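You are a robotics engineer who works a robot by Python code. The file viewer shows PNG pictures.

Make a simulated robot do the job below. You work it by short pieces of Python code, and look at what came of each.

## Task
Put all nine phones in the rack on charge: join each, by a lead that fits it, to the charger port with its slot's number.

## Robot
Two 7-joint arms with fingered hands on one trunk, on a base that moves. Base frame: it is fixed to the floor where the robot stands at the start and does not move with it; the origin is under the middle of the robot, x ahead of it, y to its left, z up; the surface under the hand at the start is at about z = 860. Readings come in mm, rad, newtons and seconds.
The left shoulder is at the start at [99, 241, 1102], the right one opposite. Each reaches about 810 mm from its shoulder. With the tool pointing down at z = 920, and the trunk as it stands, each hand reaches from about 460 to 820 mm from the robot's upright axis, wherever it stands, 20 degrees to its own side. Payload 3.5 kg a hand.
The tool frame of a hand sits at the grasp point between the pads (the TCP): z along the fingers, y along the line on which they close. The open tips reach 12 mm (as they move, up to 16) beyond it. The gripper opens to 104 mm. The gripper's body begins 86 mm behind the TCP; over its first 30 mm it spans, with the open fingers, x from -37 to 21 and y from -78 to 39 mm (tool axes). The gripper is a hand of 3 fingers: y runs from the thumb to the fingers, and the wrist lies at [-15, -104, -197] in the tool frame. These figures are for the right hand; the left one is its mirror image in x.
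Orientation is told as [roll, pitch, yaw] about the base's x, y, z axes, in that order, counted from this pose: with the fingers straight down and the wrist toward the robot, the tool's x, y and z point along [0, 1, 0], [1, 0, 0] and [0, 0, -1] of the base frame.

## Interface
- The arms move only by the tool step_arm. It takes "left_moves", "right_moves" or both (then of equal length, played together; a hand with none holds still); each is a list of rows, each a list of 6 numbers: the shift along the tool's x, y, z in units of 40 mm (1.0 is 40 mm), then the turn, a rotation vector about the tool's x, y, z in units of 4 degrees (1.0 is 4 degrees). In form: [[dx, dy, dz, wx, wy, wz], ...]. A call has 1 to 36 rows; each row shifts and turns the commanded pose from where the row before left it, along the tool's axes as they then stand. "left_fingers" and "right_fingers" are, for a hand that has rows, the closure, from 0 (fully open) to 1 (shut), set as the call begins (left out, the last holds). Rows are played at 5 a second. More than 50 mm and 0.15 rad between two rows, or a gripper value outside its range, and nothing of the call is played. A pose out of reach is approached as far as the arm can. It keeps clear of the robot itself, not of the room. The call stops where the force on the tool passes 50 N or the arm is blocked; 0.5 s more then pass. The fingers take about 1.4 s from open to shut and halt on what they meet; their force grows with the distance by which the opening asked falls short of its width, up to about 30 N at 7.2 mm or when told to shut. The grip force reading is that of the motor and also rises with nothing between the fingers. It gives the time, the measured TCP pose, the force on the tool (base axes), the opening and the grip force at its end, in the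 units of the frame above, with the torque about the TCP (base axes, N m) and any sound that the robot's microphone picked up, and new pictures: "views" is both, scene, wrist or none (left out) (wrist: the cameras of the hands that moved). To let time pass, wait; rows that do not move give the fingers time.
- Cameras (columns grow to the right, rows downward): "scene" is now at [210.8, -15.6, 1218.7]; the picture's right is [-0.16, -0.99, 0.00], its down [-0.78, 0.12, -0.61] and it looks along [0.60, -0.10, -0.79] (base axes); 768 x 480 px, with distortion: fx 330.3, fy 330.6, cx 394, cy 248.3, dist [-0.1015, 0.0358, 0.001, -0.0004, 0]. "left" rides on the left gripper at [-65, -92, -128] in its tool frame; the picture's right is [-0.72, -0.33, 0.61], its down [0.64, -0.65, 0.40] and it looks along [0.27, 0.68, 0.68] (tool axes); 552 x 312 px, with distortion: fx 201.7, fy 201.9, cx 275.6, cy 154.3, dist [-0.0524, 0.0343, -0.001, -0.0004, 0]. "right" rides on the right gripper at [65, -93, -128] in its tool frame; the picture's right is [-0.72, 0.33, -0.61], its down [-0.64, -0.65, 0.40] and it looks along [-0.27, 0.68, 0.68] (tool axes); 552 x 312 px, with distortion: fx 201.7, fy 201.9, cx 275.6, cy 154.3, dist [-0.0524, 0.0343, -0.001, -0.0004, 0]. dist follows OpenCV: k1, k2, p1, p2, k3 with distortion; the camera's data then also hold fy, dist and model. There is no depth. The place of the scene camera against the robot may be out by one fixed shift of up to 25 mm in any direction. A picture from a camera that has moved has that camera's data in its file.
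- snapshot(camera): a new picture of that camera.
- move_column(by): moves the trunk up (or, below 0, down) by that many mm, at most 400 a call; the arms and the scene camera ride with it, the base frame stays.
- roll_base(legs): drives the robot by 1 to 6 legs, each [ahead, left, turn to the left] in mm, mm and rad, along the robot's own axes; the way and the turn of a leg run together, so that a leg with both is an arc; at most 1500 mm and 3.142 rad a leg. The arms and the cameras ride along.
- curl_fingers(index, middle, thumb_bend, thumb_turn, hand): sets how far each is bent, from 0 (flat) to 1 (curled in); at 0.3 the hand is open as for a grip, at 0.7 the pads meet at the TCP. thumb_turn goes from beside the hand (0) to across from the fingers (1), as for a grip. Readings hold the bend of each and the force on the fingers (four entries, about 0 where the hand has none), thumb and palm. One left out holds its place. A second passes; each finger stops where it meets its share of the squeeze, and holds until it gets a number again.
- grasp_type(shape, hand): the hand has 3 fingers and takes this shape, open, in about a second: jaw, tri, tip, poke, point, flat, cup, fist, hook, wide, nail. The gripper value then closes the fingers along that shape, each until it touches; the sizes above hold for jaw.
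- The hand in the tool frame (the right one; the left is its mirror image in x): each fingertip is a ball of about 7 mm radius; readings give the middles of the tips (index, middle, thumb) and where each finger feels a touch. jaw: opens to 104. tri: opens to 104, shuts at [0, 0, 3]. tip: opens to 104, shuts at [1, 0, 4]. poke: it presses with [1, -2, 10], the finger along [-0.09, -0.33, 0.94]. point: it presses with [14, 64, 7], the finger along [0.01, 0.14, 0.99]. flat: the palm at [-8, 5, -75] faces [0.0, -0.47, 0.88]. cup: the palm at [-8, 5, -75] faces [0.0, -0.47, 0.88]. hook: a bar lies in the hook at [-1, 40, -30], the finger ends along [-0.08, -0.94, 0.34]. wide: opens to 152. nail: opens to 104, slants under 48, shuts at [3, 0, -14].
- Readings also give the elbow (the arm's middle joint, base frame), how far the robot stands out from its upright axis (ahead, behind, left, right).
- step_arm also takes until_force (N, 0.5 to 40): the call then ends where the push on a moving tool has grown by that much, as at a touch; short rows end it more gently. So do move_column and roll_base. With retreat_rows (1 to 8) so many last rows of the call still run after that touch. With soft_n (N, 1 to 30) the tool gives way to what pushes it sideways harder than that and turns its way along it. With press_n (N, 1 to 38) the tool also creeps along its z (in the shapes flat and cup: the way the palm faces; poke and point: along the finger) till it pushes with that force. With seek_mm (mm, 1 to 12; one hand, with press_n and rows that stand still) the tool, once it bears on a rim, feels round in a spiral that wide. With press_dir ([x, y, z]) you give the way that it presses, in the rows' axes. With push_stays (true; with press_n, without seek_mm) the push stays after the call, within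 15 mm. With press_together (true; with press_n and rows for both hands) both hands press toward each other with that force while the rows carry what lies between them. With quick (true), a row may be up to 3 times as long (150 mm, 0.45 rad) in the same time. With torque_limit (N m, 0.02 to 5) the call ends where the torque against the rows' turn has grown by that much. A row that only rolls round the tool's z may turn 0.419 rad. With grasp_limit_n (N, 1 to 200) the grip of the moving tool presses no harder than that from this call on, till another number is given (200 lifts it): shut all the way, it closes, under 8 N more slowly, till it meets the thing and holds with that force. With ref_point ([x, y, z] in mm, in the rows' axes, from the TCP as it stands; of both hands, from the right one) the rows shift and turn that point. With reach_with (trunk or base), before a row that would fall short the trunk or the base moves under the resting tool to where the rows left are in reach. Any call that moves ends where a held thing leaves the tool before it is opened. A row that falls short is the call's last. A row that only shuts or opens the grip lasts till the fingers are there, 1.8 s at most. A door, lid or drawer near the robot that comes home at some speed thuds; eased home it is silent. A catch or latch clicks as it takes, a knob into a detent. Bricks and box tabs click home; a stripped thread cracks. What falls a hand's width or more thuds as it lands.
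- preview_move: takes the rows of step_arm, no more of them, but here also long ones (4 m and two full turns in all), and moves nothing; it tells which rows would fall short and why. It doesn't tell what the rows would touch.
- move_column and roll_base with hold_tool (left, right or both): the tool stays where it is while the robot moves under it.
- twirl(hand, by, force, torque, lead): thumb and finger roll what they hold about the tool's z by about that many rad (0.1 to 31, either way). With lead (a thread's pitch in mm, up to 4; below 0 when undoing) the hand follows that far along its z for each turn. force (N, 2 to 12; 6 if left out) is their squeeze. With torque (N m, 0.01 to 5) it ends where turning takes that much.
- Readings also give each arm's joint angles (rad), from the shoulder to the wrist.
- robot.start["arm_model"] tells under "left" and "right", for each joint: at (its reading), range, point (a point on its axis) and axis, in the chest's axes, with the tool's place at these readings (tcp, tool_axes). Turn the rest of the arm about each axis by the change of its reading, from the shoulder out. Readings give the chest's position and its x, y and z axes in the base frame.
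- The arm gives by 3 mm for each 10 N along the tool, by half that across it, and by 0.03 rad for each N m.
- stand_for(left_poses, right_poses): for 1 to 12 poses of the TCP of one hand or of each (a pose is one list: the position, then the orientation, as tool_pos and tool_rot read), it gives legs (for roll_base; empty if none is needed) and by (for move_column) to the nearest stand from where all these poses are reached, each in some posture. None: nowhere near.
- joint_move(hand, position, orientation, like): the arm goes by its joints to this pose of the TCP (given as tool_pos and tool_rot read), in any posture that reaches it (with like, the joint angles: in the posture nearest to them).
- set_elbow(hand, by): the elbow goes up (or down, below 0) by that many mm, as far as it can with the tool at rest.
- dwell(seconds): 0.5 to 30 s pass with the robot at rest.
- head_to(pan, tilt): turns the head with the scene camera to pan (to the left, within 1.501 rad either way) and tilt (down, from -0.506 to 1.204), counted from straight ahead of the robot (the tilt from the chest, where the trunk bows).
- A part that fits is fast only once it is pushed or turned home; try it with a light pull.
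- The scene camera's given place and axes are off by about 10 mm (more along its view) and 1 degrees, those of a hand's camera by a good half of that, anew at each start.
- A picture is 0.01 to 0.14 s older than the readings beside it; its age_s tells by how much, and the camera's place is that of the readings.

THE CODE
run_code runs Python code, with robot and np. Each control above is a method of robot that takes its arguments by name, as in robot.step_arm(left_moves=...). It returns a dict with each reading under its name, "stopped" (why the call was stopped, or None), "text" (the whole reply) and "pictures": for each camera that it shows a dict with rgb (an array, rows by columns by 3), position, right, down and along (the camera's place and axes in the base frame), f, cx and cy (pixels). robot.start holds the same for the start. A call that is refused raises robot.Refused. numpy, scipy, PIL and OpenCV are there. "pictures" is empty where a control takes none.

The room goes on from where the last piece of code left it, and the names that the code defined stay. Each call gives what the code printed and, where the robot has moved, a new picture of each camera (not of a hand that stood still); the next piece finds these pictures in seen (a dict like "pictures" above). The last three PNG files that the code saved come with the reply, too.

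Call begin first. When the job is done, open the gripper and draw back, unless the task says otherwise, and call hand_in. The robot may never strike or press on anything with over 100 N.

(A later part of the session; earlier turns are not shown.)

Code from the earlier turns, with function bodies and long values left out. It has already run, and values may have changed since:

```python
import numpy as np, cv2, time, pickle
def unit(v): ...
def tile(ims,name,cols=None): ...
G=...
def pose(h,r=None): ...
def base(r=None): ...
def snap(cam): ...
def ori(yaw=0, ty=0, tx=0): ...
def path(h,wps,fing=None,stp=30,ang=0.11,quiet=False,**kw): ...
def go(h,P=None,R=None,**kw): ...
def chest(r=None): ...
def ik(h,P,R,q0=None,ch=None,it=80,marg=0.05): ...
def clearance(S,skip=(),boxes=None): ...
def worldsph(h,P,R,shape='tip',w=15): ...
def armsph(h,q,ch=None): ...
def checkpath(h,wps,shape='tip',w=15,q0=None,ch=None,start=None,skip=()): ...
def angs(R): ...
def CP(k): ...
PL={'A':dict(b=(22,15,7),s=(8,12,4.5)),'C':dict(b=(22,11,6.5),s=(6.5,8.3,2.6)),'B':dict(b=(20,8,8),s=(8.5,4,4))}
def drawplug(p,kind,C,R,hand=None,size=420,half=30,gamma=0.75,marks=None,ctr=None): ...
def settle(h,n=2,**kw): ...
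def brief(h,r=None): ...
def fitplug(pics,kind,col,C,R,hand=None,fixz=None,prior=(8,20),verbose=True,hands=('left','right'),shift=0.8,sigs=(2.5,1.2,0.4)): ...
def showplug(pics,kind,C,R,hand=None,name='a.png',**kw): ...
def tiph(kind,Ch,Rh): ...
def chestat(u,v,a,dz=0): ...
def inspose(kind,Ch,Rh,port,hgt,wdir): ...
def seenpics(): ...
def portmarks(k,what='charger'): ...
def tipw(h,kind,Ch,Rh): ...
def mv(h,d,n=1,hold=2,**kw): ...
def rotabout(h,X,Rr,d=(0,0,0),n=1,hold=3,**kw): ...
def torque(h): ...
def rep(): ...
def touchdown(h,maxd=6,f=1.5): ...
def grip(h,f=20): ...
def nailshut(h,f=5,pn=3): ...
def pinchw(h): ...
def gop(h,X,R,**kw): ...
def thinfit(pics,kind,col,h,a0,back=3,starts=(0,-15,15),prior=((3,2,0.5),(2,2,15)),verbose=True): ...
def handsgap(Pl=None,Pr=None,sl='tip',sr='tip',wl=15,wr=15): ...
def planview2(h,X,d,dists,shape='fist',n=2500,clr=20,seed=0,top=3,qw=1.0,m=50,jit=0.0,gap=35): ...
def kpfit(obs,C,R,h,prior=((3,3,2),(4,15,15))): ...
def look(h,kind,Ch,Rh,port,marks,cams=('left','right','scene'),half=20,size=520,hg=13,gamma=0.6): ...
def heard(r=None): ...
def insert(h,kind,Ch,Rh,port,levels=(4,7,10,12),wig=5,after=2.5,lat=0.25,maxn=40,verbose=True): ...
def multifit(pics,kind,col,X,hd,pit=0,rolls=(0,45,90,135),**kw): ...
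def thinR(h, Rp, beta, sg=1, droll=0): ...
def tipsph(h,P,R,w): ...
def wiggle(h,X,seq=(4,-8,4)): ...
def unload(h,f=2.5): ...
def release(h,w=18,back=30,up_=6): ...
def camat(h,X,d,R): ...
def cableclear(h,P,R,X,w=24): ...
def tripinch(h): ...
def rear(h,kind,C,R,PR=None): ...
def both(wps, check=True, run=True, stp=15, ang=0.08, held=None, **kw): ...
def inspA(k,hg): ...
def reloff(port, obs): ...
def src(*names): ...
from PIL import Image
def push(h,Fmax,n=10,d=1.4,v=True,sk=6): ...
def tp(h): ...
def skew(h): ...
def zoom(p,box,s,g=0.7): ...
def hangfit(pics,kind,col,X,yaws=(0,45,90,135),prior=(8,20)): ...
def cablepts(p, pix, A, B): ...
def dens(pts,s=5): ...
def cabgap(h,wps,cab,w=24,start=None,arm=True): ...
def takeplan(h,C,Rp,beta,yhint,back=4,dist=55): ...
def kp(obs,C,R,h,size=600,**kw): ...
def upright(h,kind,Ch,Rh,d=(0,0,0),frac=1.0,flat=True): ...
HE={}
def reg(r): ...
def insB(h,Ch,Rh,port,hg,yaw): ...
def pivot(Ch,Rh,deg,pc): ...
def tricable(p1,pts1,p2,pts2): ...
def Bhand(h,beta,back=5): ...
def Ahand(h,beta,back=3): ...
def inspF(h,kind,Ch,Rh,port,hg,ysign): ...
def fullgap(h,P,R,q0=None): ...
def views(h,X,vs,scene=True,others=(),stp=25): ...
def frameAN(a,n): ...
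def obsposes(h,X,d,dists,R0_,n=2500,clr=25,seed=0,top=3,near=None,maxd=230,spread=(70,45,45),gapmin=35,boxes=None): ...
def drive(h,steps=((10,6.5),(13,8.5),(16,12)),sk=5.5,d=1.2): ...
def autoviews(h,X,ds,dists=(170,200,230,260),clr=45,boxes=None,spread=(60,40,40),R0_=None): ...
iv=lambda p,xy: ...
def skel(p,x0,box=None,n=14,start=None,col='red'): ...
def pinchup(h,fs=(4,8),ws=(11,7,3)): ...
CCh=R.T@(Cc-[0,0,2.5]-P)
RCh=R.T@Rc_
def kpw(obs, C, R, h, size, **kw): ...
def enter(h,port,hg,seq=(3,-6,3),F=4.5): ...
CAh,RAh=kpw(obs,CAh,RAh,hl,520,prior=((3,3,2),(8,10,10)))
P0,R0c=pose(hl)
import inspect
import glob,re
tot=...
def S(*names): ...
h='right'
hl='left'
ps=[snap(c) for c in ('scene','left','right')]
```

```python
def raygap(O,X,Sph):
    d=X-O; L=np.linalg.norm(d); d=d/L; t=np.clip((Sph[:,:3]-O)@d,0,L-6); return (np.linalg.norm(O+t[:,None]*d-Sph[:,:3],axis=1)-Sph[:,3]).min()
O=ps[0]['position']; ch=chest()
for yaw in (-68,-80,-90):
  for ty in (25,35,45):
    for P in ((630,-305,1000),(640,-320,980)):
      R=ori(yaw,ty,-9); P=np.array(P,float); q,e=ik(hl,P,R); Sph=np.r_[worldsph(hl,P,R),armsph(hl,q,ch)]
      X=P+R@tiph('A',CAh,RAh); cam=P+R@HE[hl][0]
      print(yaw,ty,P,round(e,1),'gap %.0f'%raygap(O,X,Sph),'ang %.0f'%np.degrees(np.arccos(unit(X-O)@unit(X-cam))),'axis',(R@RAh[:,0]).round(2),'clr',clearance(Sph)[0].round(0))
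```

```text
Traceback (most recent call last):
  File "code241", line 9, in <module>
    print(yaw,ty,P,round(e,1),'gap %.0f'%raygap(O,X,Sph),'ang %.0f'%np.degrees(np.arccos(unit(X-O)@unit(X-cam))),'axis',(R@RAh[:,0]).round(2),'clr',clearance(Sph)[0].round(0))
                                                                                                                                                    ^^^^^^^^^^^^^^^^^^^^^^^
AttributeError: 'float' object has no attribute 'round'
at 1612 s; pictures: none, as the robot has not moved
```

```python
for yaw in (-68,-80,-90):
  for ty in (25,35,45):
    for P in ((630,-305,1000),(640,-320,980)):
      R=ori(yaw,ty,-9); P=np.array(P,float); q,e=ik(hl,P,R); Sph=np.r_[worldsph(hl,P,R),armsph(hl,q,ch)]
      X=P+R@tiph('A',CAh,RAh); cam=P+R@HE[hl][0]
      print(yaw,ty,P,round(e,1),'gap %.0f'%raygap(O,X,Sph),'ang %.0f'%np.degrees(np.arccos(unit(X-O)@unit(X-cam))),'axis',(R@RAh[:,0]).round(2),'clr',clearance(Sph)[0])
print(angs(R0c))
```

```text
-68 25 [ 630. -305. 1000.] 0.1 gap 24 ang 18 axis [-0.44  0.01 -0.9 ] clr 113.2
-68 25 [ 640. -320.  980.] 0.1 gap 24 ang 16 axis [-0.44  0.01 -0.9 ] clr 91.0
-68 35 [ 630. -305. 1000.] 0.0 gap 20 ang 17 axis [-0.29  0.08 -0.96] clr 112.5
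-68 35 [ 640. -320.  980.] 0.0 gap 19 ang 16 axis [-0.29  0.08 -0.96] clr 90.2
-68 45 [ 630. -305. 1000.] 0.0 gap 7 ang 21 axis [-0.13  0.14 -0.98] clr 111.6
-68 45 [ 640. -320.  980.] 0.0 gap 4 ang 20 axis [-0.13  0.14 -0.98] clr 89.2
-80 25 [ 630. -305. 1000.] 0.1 gap 27 ang 28 axis [-0.42  0.1  -0.9 ] clr 115.0
-80 25 [ 640. -320.  980.] 0.1 gap 26 ang 26 axis [-0.42  0.1  -0.9 ] clr 92.7
-80 35 [ 630. -305. 1000.] 0.0 gap 24 ang 26 axis [-0.26  0.13 -0.96] clr 114.4
-80 35 [ 640. -320.  980.] 0.0 gap 23 ang 25 axis [-0.26  0.13 -0.96] clr 92.1
-80 45 [ 630. -305. 1000.] 0.0 gap 11 ang 28 axis [-0.1   0.16 -0.98] clr 113.5
-80 45 [ 640. -320.  980.] 0.3 gap 8 ang 27 axis [-0.1   0.16 -0.98] clr 91.2
-90 25 [ 630. -305. 1000.] 0.1 gap 29 ang 35 axis [-0.4   0.18 -0.9 ] clr 115.0
-90 25 [ 640. -320.  980.] 0.1 gap 28 ang 34 axis [-0.4   0.18 -0.9 ] clr 92.6
-90 35 [ 630. -305. 1000.] 0.2 gap 26 ang 34 axis [-0.24  0.18 -0.96] clr 114.8
-90 35 [ 640. -320.  980.] 0.0 gap 25 ang 33 axis [-0.24  0.18 -0.96] clr 92.5
-90 45 [ 630. -305. 1000.] 0.2 gap 10 ang 36 axis [-0.07  0.18 -0.98] clr 114.4
-90 45 [ 640. -320.  980.] 0.2 gap 9 ang 34 axis [-0.07  0.18 -0.98] clr 92.0
[-68.33  48.6  -23.51]
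at 1612 s; pictures: none, as the robot has not moved
```

```python
P=np.array([635,-305,1000.]); R=ori(-97,35,-9)
print(checkpath(hl,[(P,R)]),fullgap(hl,P,R))
go(hl,P,R,stp=8,ang=0.07,until_force=3); settle(hl,3); tp(hl)
pA=[snap('scene'),snap('left'),snap('right')]
G.shift={}
showplug(pA,'A',CAh,RAh,hl,half=22,size=600,gamma=0.7)
```

```text
{'hand': (82.5, 'charger', 28), 'arm': (197.5, 'phones', 13), 'err': np.float64(0.2), 'jump': np.float64(0.4), 'q': array([ 1.96,  0.46, -1.68,  1.58,  1.86, -0.58, -0.93])} (138.6, np.float64(0.3))
t1615 l P[ 636.6 -304.4  998.7] F[-0.2 -0.1 -0.3] w0.0 ff(11.3, 0.0, 11.3) err 2.1 mm 0.4 deg
left tip [0.67, 1.0, 0.68, 1.0] [[-5.3, 6.5, 5.4], [8.0, -1.4, -57.8], [-2.7, -10.2, 3.4]] 0.0 [11.3, 11.3] [[-4.2, 1.9, 5.1], None, [-2.9, -5.1, 4.0]]
at 1616 s; pictures: scene, left, a.png
```

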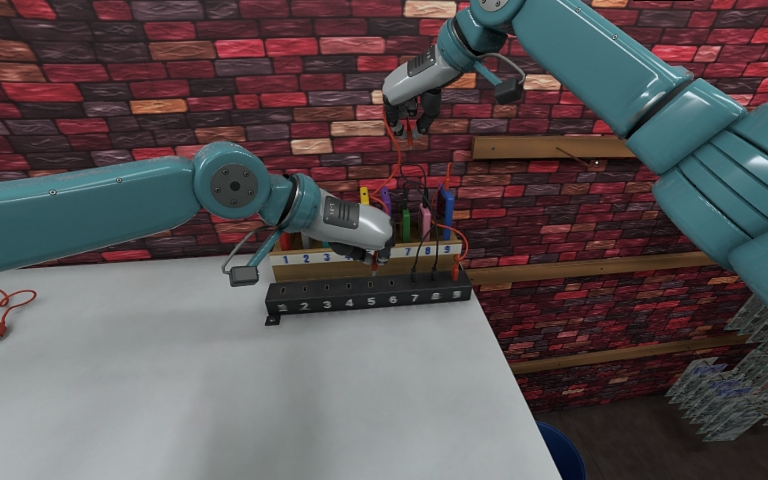

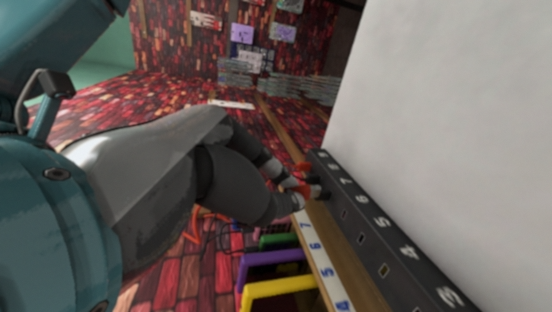

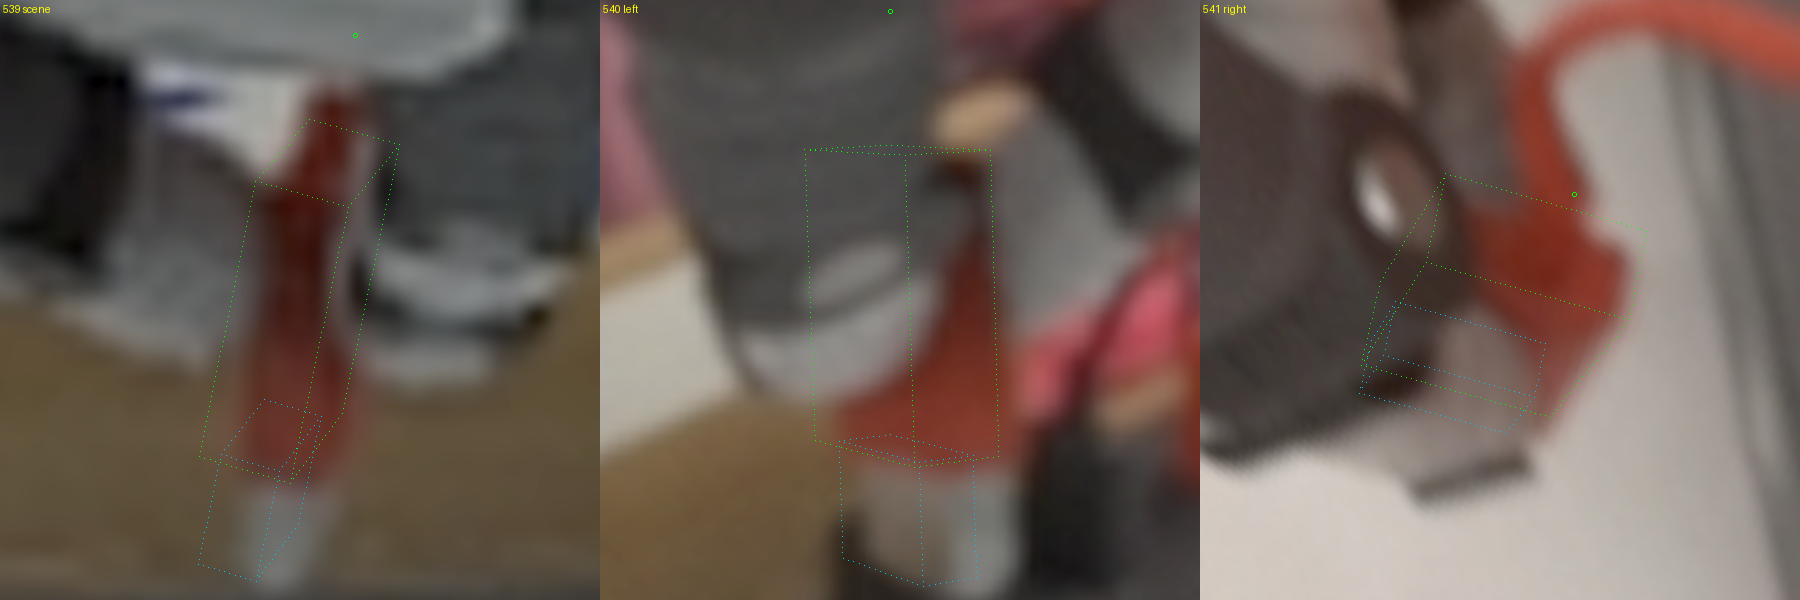

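```python
pB=[]
for P,R in (((625,-310,965),ori(-100,38,-9)),((630,-310,965),ori(-62,30,-15))):
    P=np.array(P,float); c=checkpath(hl,[(P,R)]); print(c['hand'],c['err'],np.linalg.norm(P-pose(h)[0]))
    go(hl,P,R,stp=8,ang=0.07,until_force=3); settle(hl,3)
    pB+=[snap('scene'),snap('left'),snap('right')]
tp(hl)
use=[pA[0],pA[2]]+pB
C1,R1=fitplug(use,'A','red',CAh,RAh,hand=hl,prior=(3,10))
showplug(use,'A',C1,R1,hl,half=22,size=450,gamma=0.7)
print(tiph('A',C1,R1)-tiph('A',CAh,RAh), R0c@(tiph('A',C1,R1)-tiph('A',CAh,RAh)), P0+R0c@tiph('A',C1,R1)-CP(6),(R0c@R1).T.round(3))
```

```text
(84.4, 'charger', 36) 0.0 228.79266815823058
t1618 l P[ 623.3 -308.1  964.8] F[ 0.4 -0.1 -0.1] w0.0 ff(11.3, 0.0, 11.4) err 2.6 mm 0.3 deg
(82.8, 'charger', 28) 0.2 227.20392038496507
t1621 l P[ 630.8 -311.1  965.4] F[ 0.5  0.  -0.3] w0.0 ff(11.4, 0.0, 11.4) err 1.4 mm 0.2 deg
left tip [0.67, 1.0, 0.68, 1.0] [[-5.3, 6.5, 5.4], [8.0, -1.4, -57.8], [-2.7, -10.2, 3.4]] 0.0 [11.4, 11.3] [[-4.0, 1.2, 5.5], None, [-2.8, -6.9, 5.0]]
fit A [-4.4 -5.7  8.3] axis ([-0.654, 0.202, 0.729], [-0.7, 0.19, -0.68]) cost 253.5 sh [ 0.1  0.9  0.2 -0.4 -0.5 -0.7  0.1 -0.3  0.4  0.4  0.4 -0.1  0.3 -1.  -0.1 -0.1]
[1.09 7.85 3.35] [ 3.78 -7.68  0.86] [ 4.17 -5.8   4.41] [[ 0.18 -0.44 -0.88]
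 [-0.96 -0.28 -0.06]
 [-0.22  0.85 -0.47]]
at 1621 s; pictures: scene, left, a.png
```

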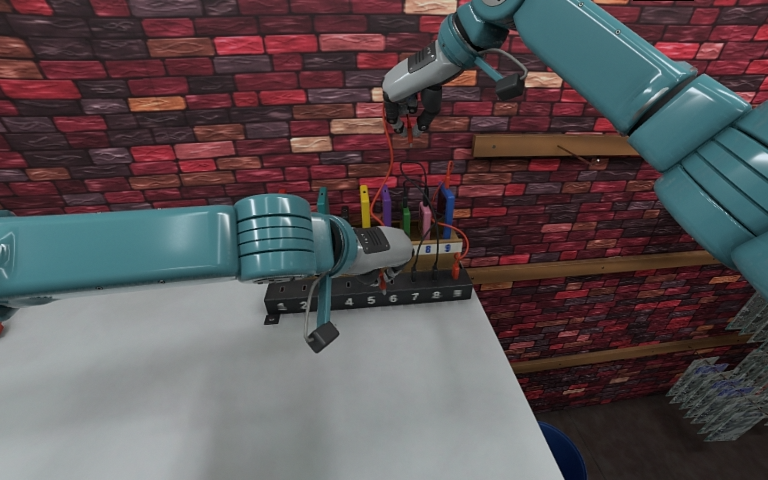

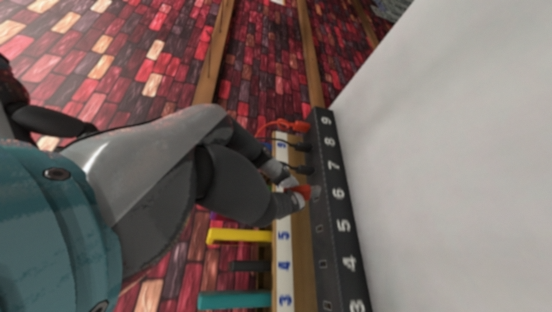

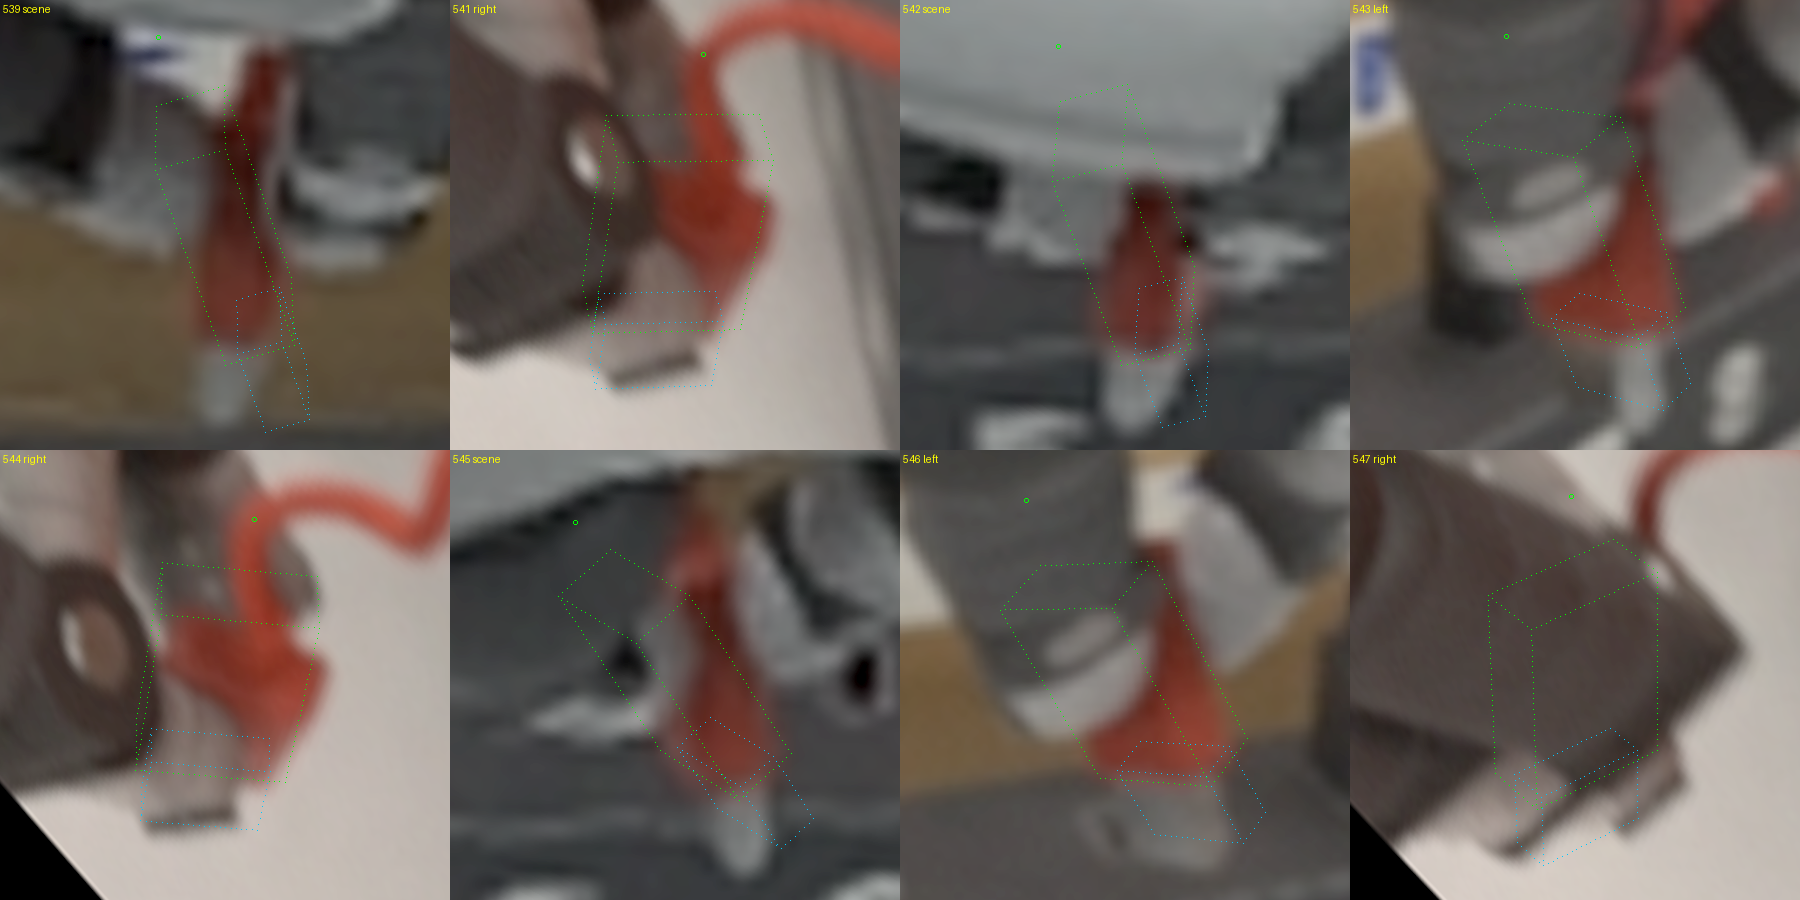

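```python
G.shift={}
use=[G.pics[i] for i in (539,542,545,540,543,544)]
tile([drawplug(p,'A',CAh,RAh,hl,half=22,size=600,gamma=0.7) for p in use],'a.png',3)
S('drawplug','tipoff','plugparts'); print(PL['A'])
for p in use:
    P,R=p['tools'][hl]; W=R@RAh; print(p['id'],(W.T@unit(P+R@CAh-p['position'])).round(2))
```

```text
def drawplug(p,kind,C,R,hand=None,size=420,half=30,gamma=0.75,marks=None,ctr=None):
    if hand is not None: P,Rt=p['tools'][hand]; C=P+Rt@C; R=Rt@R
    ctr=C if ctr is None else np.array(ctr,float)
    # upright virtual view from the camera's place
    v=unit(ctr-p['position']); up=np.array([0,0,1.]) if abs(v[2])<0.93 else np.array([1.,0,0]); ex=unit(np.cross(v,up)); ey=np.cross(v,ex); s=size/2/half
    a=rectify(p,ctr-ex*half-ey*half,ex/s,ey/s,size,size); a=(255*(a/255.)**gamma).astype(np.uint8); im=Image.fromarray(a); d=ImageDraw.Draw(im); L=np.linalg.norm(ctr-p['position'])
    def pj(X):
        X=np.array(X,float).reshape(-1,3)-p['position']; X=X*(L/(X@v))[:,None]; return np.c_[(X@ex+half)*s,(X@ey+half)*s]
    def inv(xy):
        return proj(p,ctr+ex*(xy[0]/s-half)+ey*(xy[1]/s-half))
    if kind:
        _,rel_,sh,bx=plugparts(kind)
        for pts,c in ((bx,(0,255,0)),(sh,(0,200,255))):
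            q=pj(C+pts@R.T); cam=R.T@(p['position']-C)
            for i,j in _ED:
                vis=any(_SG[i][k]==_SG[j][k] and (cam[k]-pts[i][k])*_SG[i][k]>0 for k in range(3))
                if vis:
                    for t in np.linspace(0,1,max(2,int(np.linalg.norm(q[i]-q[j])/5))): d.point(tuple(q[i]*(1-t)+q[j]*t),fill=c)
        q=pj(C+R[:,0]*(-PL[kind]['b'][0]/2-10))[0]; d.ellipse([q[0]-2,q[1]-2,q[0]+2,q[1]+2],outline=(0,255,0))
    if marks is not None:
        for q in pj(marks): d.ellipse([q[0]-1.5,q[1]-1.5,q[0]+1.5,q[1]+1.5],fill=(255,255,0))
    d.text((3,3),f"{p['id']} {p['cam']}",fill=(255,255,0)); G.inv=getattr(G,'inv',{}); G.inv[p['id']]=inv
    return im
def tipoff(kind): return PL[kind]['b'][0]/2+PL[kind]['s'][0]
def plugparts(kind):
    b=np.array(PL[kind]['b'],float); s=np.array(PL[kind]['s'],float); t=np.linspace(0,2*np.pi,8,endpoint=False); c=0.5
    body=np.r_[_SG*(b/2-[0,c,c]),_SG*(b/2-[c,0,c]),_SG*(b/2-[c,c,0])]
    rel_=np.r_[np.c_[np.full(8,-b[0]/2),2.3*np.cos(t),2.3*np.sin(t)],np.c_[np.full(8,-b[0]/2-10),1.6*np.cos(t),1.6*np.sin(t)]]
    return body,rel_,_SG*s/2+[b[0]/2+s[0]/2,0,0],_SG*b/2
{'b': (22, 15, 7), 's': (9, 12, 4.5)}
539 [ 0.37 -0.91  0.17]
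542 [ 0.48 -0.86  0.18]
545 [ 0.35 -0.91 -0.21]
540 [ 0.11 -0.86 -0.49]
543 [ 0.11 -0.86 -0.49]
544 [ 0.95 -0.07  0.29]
at 1621 s; pictures: a.png
```

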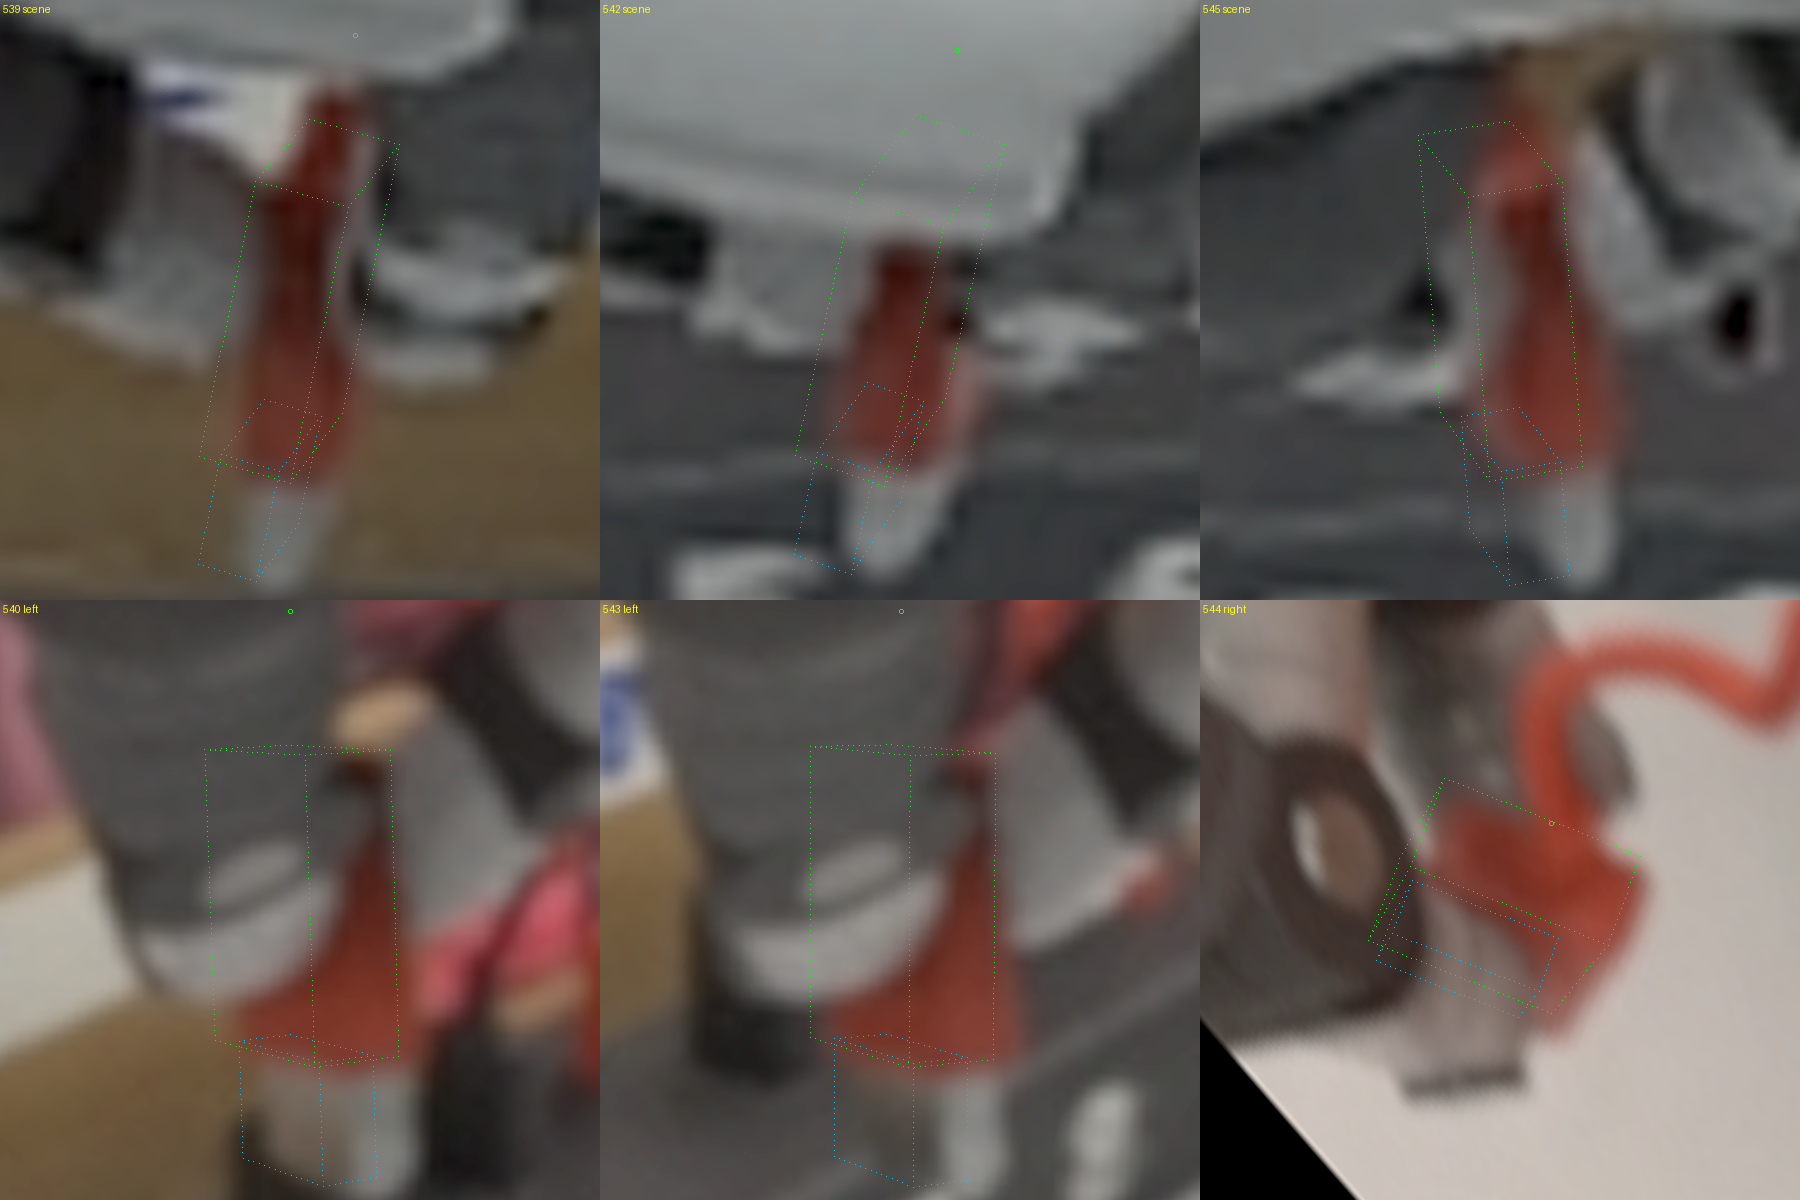

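```python
p=G.pics
obs=[(p[539],(272,592),(20,6,0)),(p[539],(285,483),(11,7.5,0)),(p[539],(305,200),(-11,7.5,0)),
(p[542],(270,575),(20,6,0)),(p[542],(285,475),(11,7.5,0)),
(p[545],(385,585),(20,6,0)),(p[545],(375,478),(11,7.5,0)),(p[545],(332,195),(-11,7.5,0)),
(p[540],(235,445),(11,-7.5,3.5)),(p[540],(425,465),(11,7.5,-3.5)),(p[540],(385,592),(20,6,0)),
(p[543],(222,445),(11,-7.5,3.5)),(p[543],(428,465),(11,7.5,-3.5)),(p[543],(375,592),(20,6,0)),
(p[544],(255,200),(-11,7.5,3.5)),(p[544],(450,278),(-11,-7.5,3.5)),(p[544],(415,355),(-11,-7.5,-3.5)),(p[544],(355,442),(11,-7.5,-3.5))]
C1,R1=kp(obs,CAh,RAh,hl,size=600,prior=((3,3,3),(6,15,15)))
tile([drawplug(p_,'A',C1,R1,hl,half=22,size=600,gamma=0.7) for p_ in use],'a.png',3)
print(R0c@(tiph('A',C1,R1)-tiph('A',CAh,RAh)), P0+R0c@tiph('A',C1,R1)-CP(6),(R0c@R1).T.round(3))
```

```text
kp change [ 0.8 -0.9 -1.6 -2.   4.6 -0.2] rms 0.26 C [-4.2 -2.6  8.6] a [-0.757, -0.198, 0.623]
world axes [[-0.3, -0.127, -0.945], [-0.92, -0.225, 0.322], [-0.253, 0.966, -0.05]]
[ 0.96 -3.18 -0.77] [ 1.35 -1.3   2.79] [[ 0.01 -0.07 -1.  ]
 [-1.   -0.03 -0.01]
 [-0.03  1.   -0.07]]
at 1621 s; pictures: a.png
```

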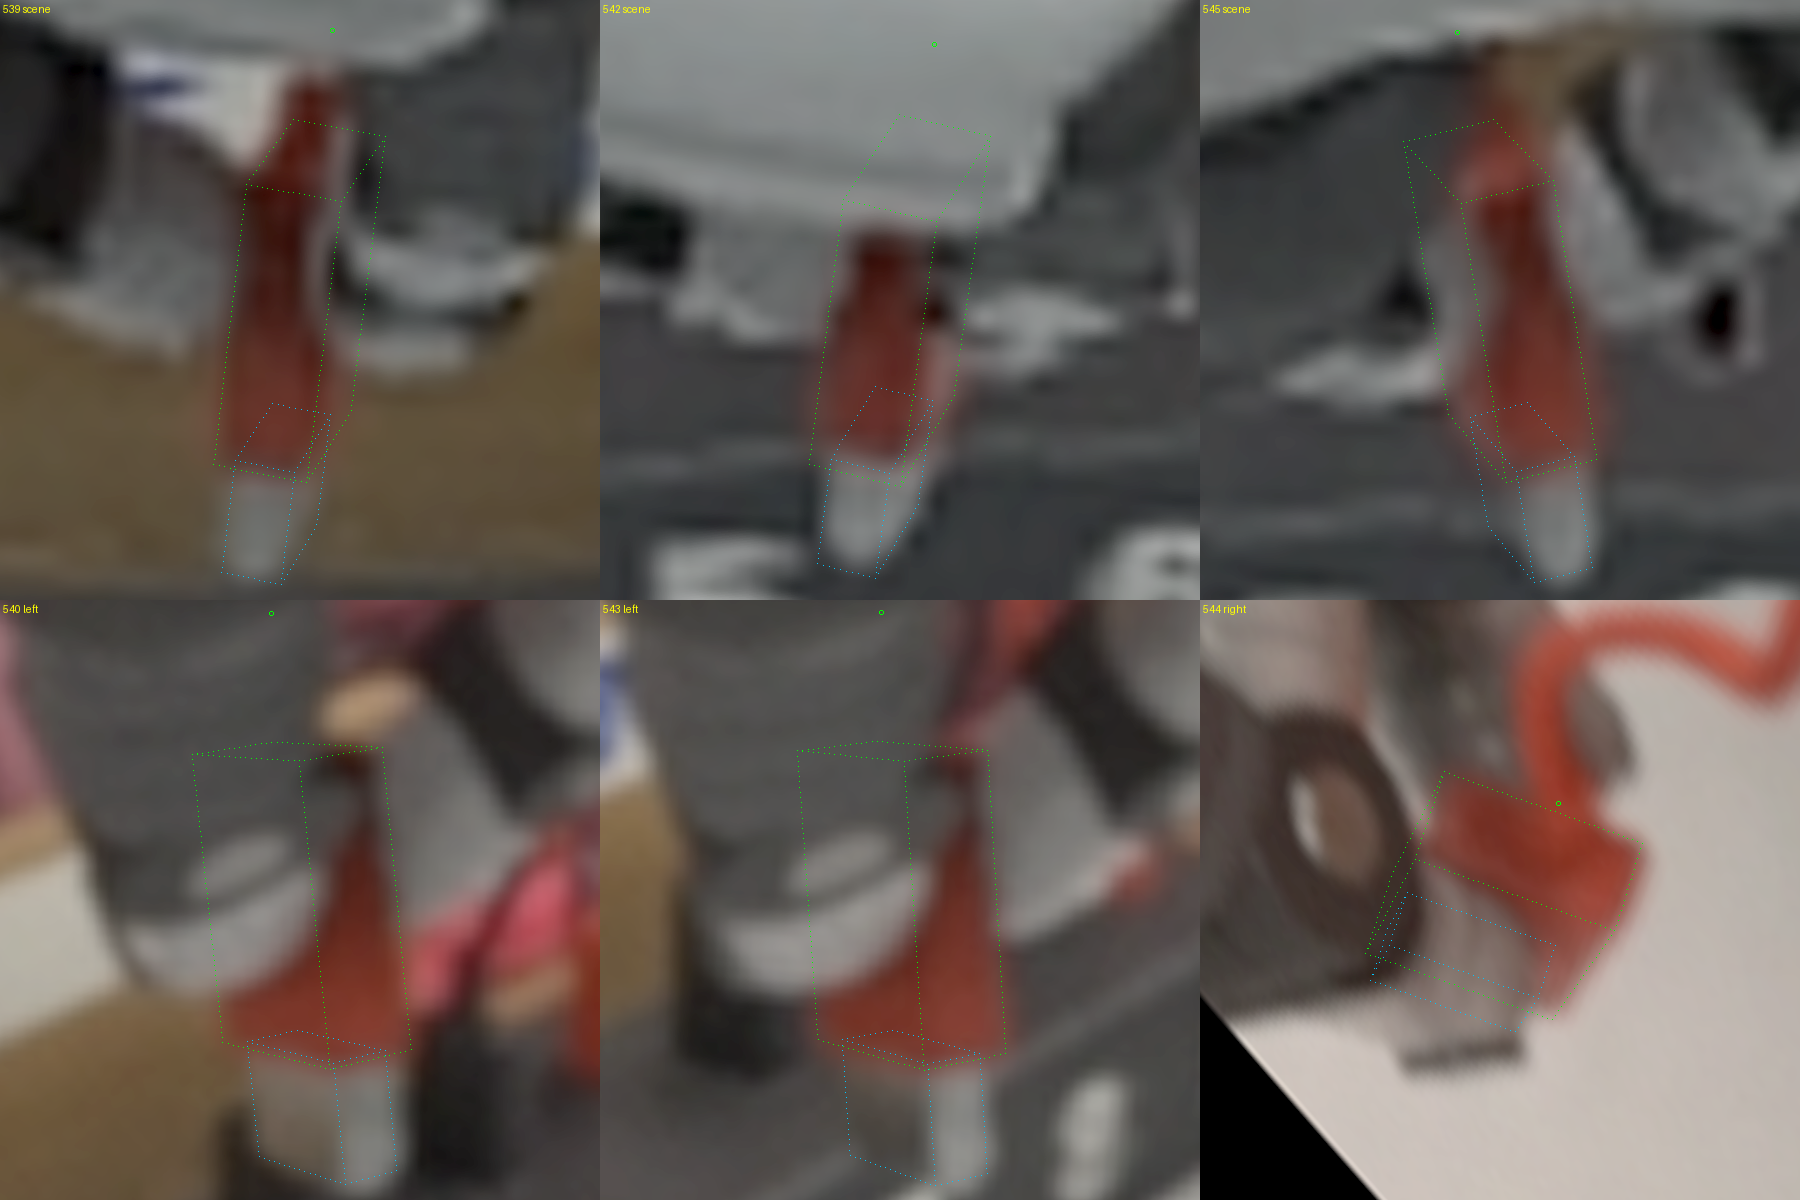

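```python
CAh,RAh=C1,R1; port=CP(6)
P,R=inspF(hl,'A',CAh,RAh,port,4,-1); print(P,angs(R))
wps=[(P+[-15,5,35],R),(P,R)]
print(checkpath(hl,wps))
path(hl,wps,stp=7,ang=0.06,until_force=3); settle(hl,3)
e=port+[0,0,4]-tipw(hl,'A',CAh,RAh); mv(hl,e,hold=3); tp(hl)
pp=look(hl,'A',CAh,RAh,port,portmarks(6),size=600,hg=8)
```

```text
[ 696.1  -335.45  929.56] [-74.43  49.2  -17.66]
{'hand': (28.1, 'charger', 36), 'arm': (140.6, 'table', 13), 'err': np.float64(0.0), 'jump': np.float64(0.11), 'q': array([ 1.76,  0.33, -1.74,  1.54,  0.5 , -0.45,  0.2 ])}
t1625 l P[ 695.7 -335.9  928.5] F[ 0.5  0.5 -0.2] w0.0 ff(11.2, 0.0, 11.4) err 1.2 mm 0.3 deg
left tip [0.67, 1.0, 0.68, 1.0] [[-5.3, 6.5, 5.4], [8.0, -1.4, -57.8], [-2.7, -10.2, 3.4]] 0.0 [11.2, 11.2] [[-4.3, 1.8, 4.8], None, [-3.9, -6.1, 4.4]]
ids [548, 549, 550] tip-port [ 0.07 -0.42  3.34]
at 1627 s; pictures: scene, left, a.png
```

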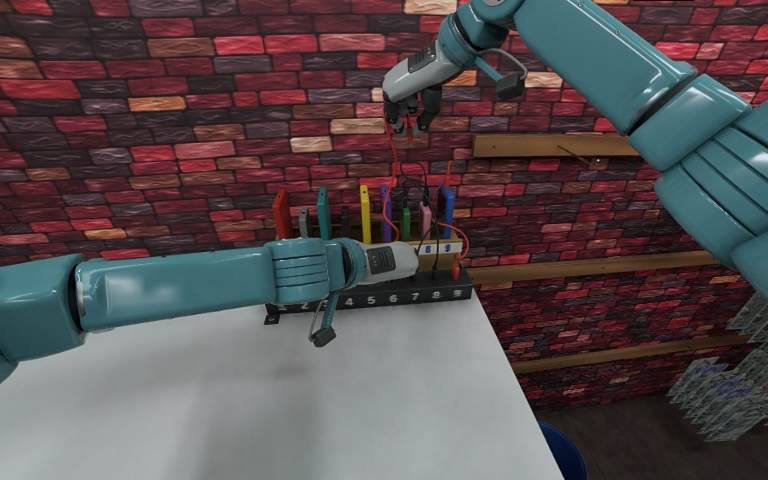

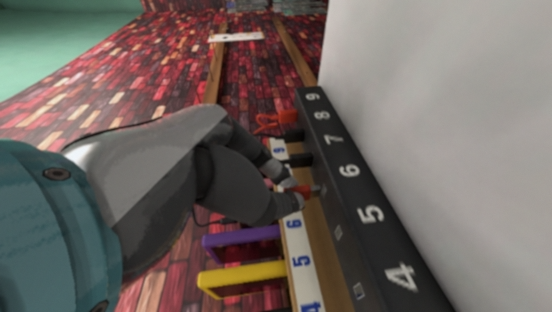

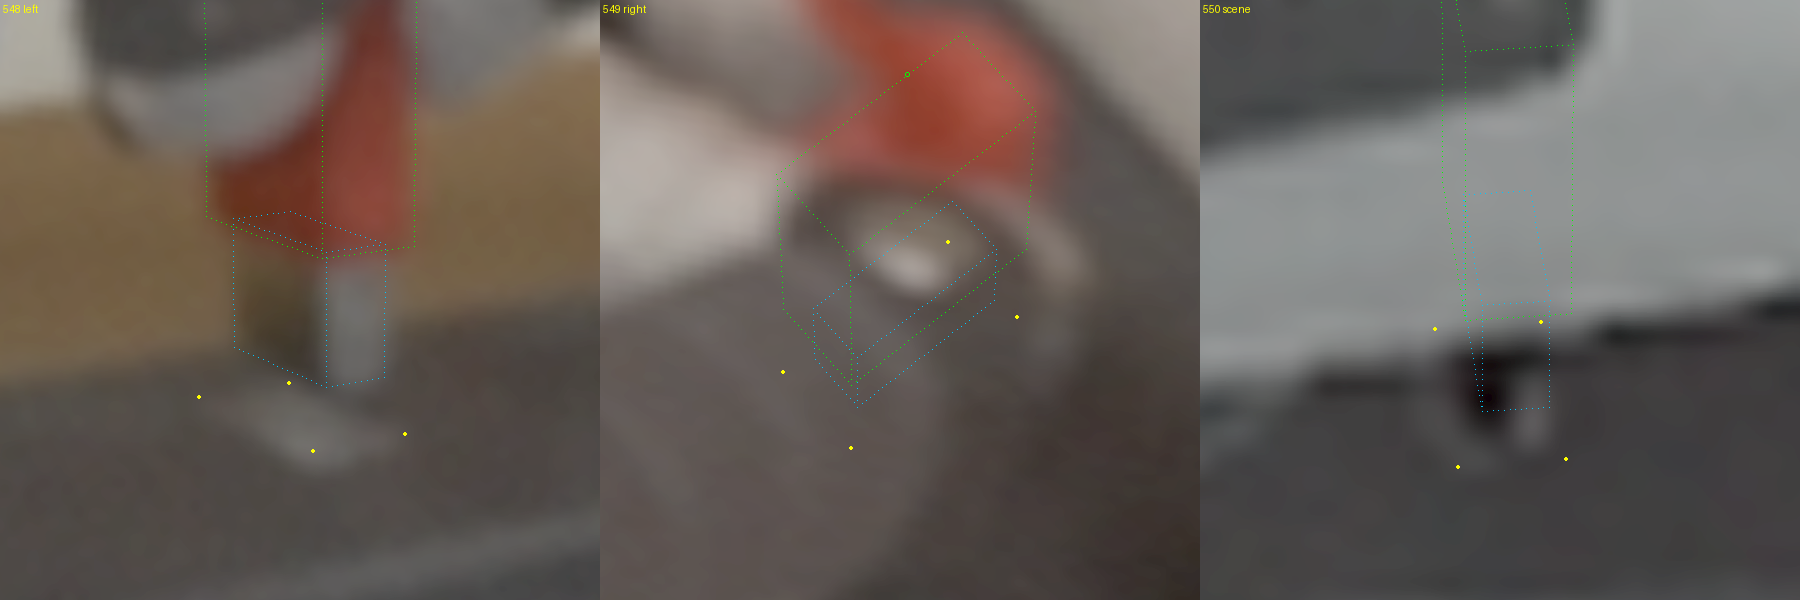

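```python
mv(hl,(-1.5,1.2,0),hold=3); print(brief(hl),tipw(hl,'A',CAh,RAh)-port)
ok=push(hl,4.0,n=8,d=1.1,sk=6.5); print(ok,tipw(hl,'A',CAh,RAh)-port)
pp=look(hl,'A',CAh,RAh,port,portmarks(6),size=600,hg=8)
```

```text
t1628 l P[ 695.  -335.   929.9] F[ 0.3 -0.   0.2] w0.0 ff(11.3, 0.1, 11.3) [-1.22  0.52  4.34]
z928.2 F(0.1,0.8,-0.1) sk(2.6,-2.0) | z927.3 F(-0.2,-0.7,0.6) sk(2.6,-2.0) | z926.8 F(0.3,-1.0,0.6) sk(2.6,-2.0) | z925.4 F(-0.7,-0.1,1.2) sk(2.6,-2.0) | z924.1 F(-0.2,0.7,2.7) sk(4.1,-2.5) | z923.9 F(0.2,0.1,3.6) sk(4.1,-2.5) | z923.8 F(0.5,-0.3,2.5) sk(4.1,-2.5) | z923.4 F(1.2,-0.9,3.8) sk(4.1,-2.5) grip [11.6, 11.2] 
False [-2.92  1.35 -2.15]
ids [551, 552, 553] tip-port [-2.92  1.35 -2.15]
at 1636 s; pictures: scene, left, a.png
```

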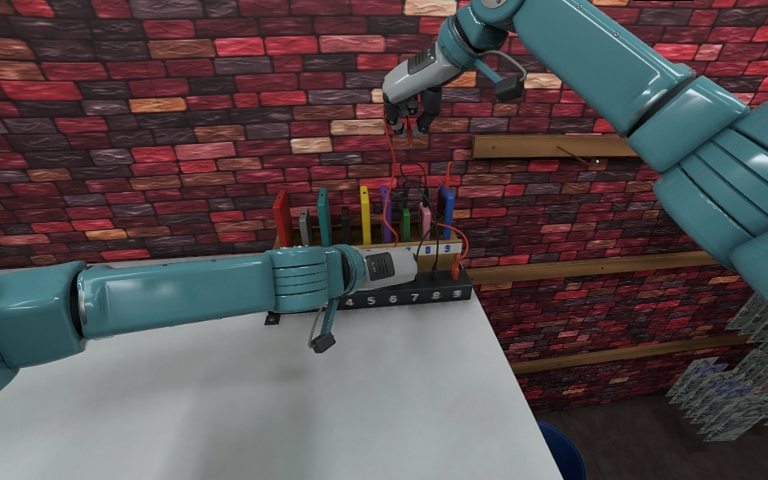

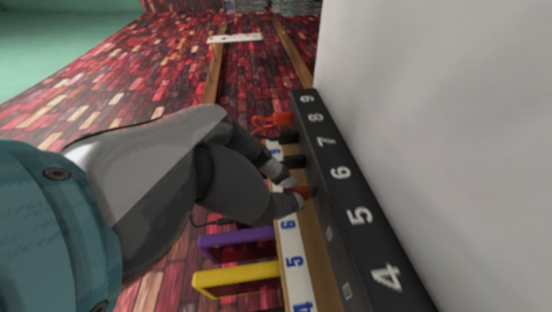

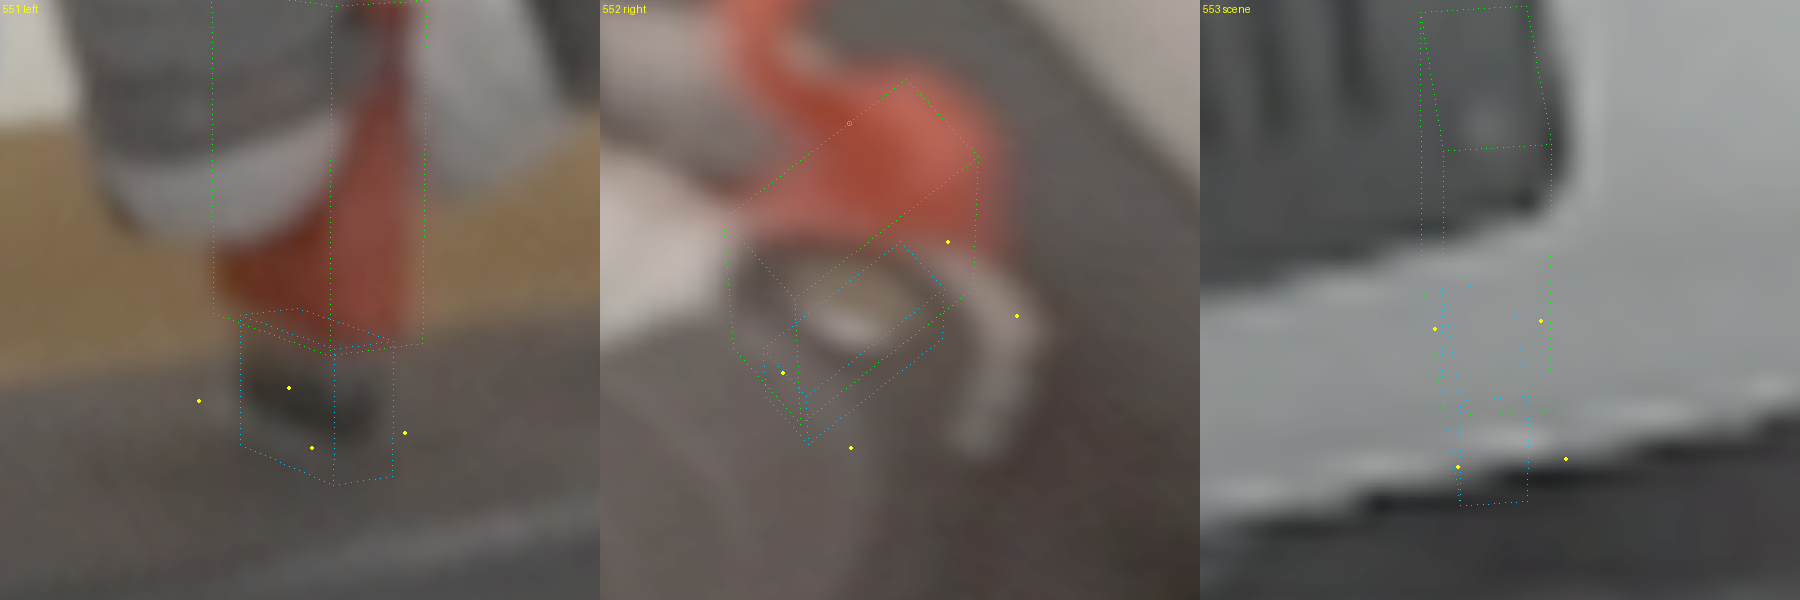

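```python
mv(hl,(1.3,-0.7,0),hold=3); print(brief(hl),tipw(hl,'A',CAh,RAh)-port)
ok=wiggle(hl,port,seq=(3,-6,3)); print(tipw(hl,'A',CAh,RAh)-port)
if not ok: ok=push(hl,5.0,n=5,d=1.1,sk=6.5); print(ok,tipw(hl,'A',CAh,RAh)-port)
pp=look(hl,'A',CAh,RAh,port,portmarks(6),size=600,hg=8)
```

```text
t1636 l P[ 694.5 -335.   923.6] F[-1.3  0.3  2.8] w0.0 ff(11.5, 0.1, 11.6) [-1.54  0.49 -1.95]
w+3 z923.9 F(-1.4,0.1,3.3) | w-6 z922.8 F(-0.6,-0.6,4.0) | w+3 z922.6 F(-0.4,0.8,4.1)
[-1.27 -0.07 -2.96]
z924.0 F(-0.5,0.5,4.1) sk(4.3,-2.9) | z921.9 F(-0.5,0.5,5.5) sk(4.3,-2.9) grip [11.5, 12.2] 
False [-0.62  0.38 -3.66]
ids [554, 555, 556] tip-port [-0.62  0.38 -3.66]
at 1642 s; pictures: scene, a.png
```

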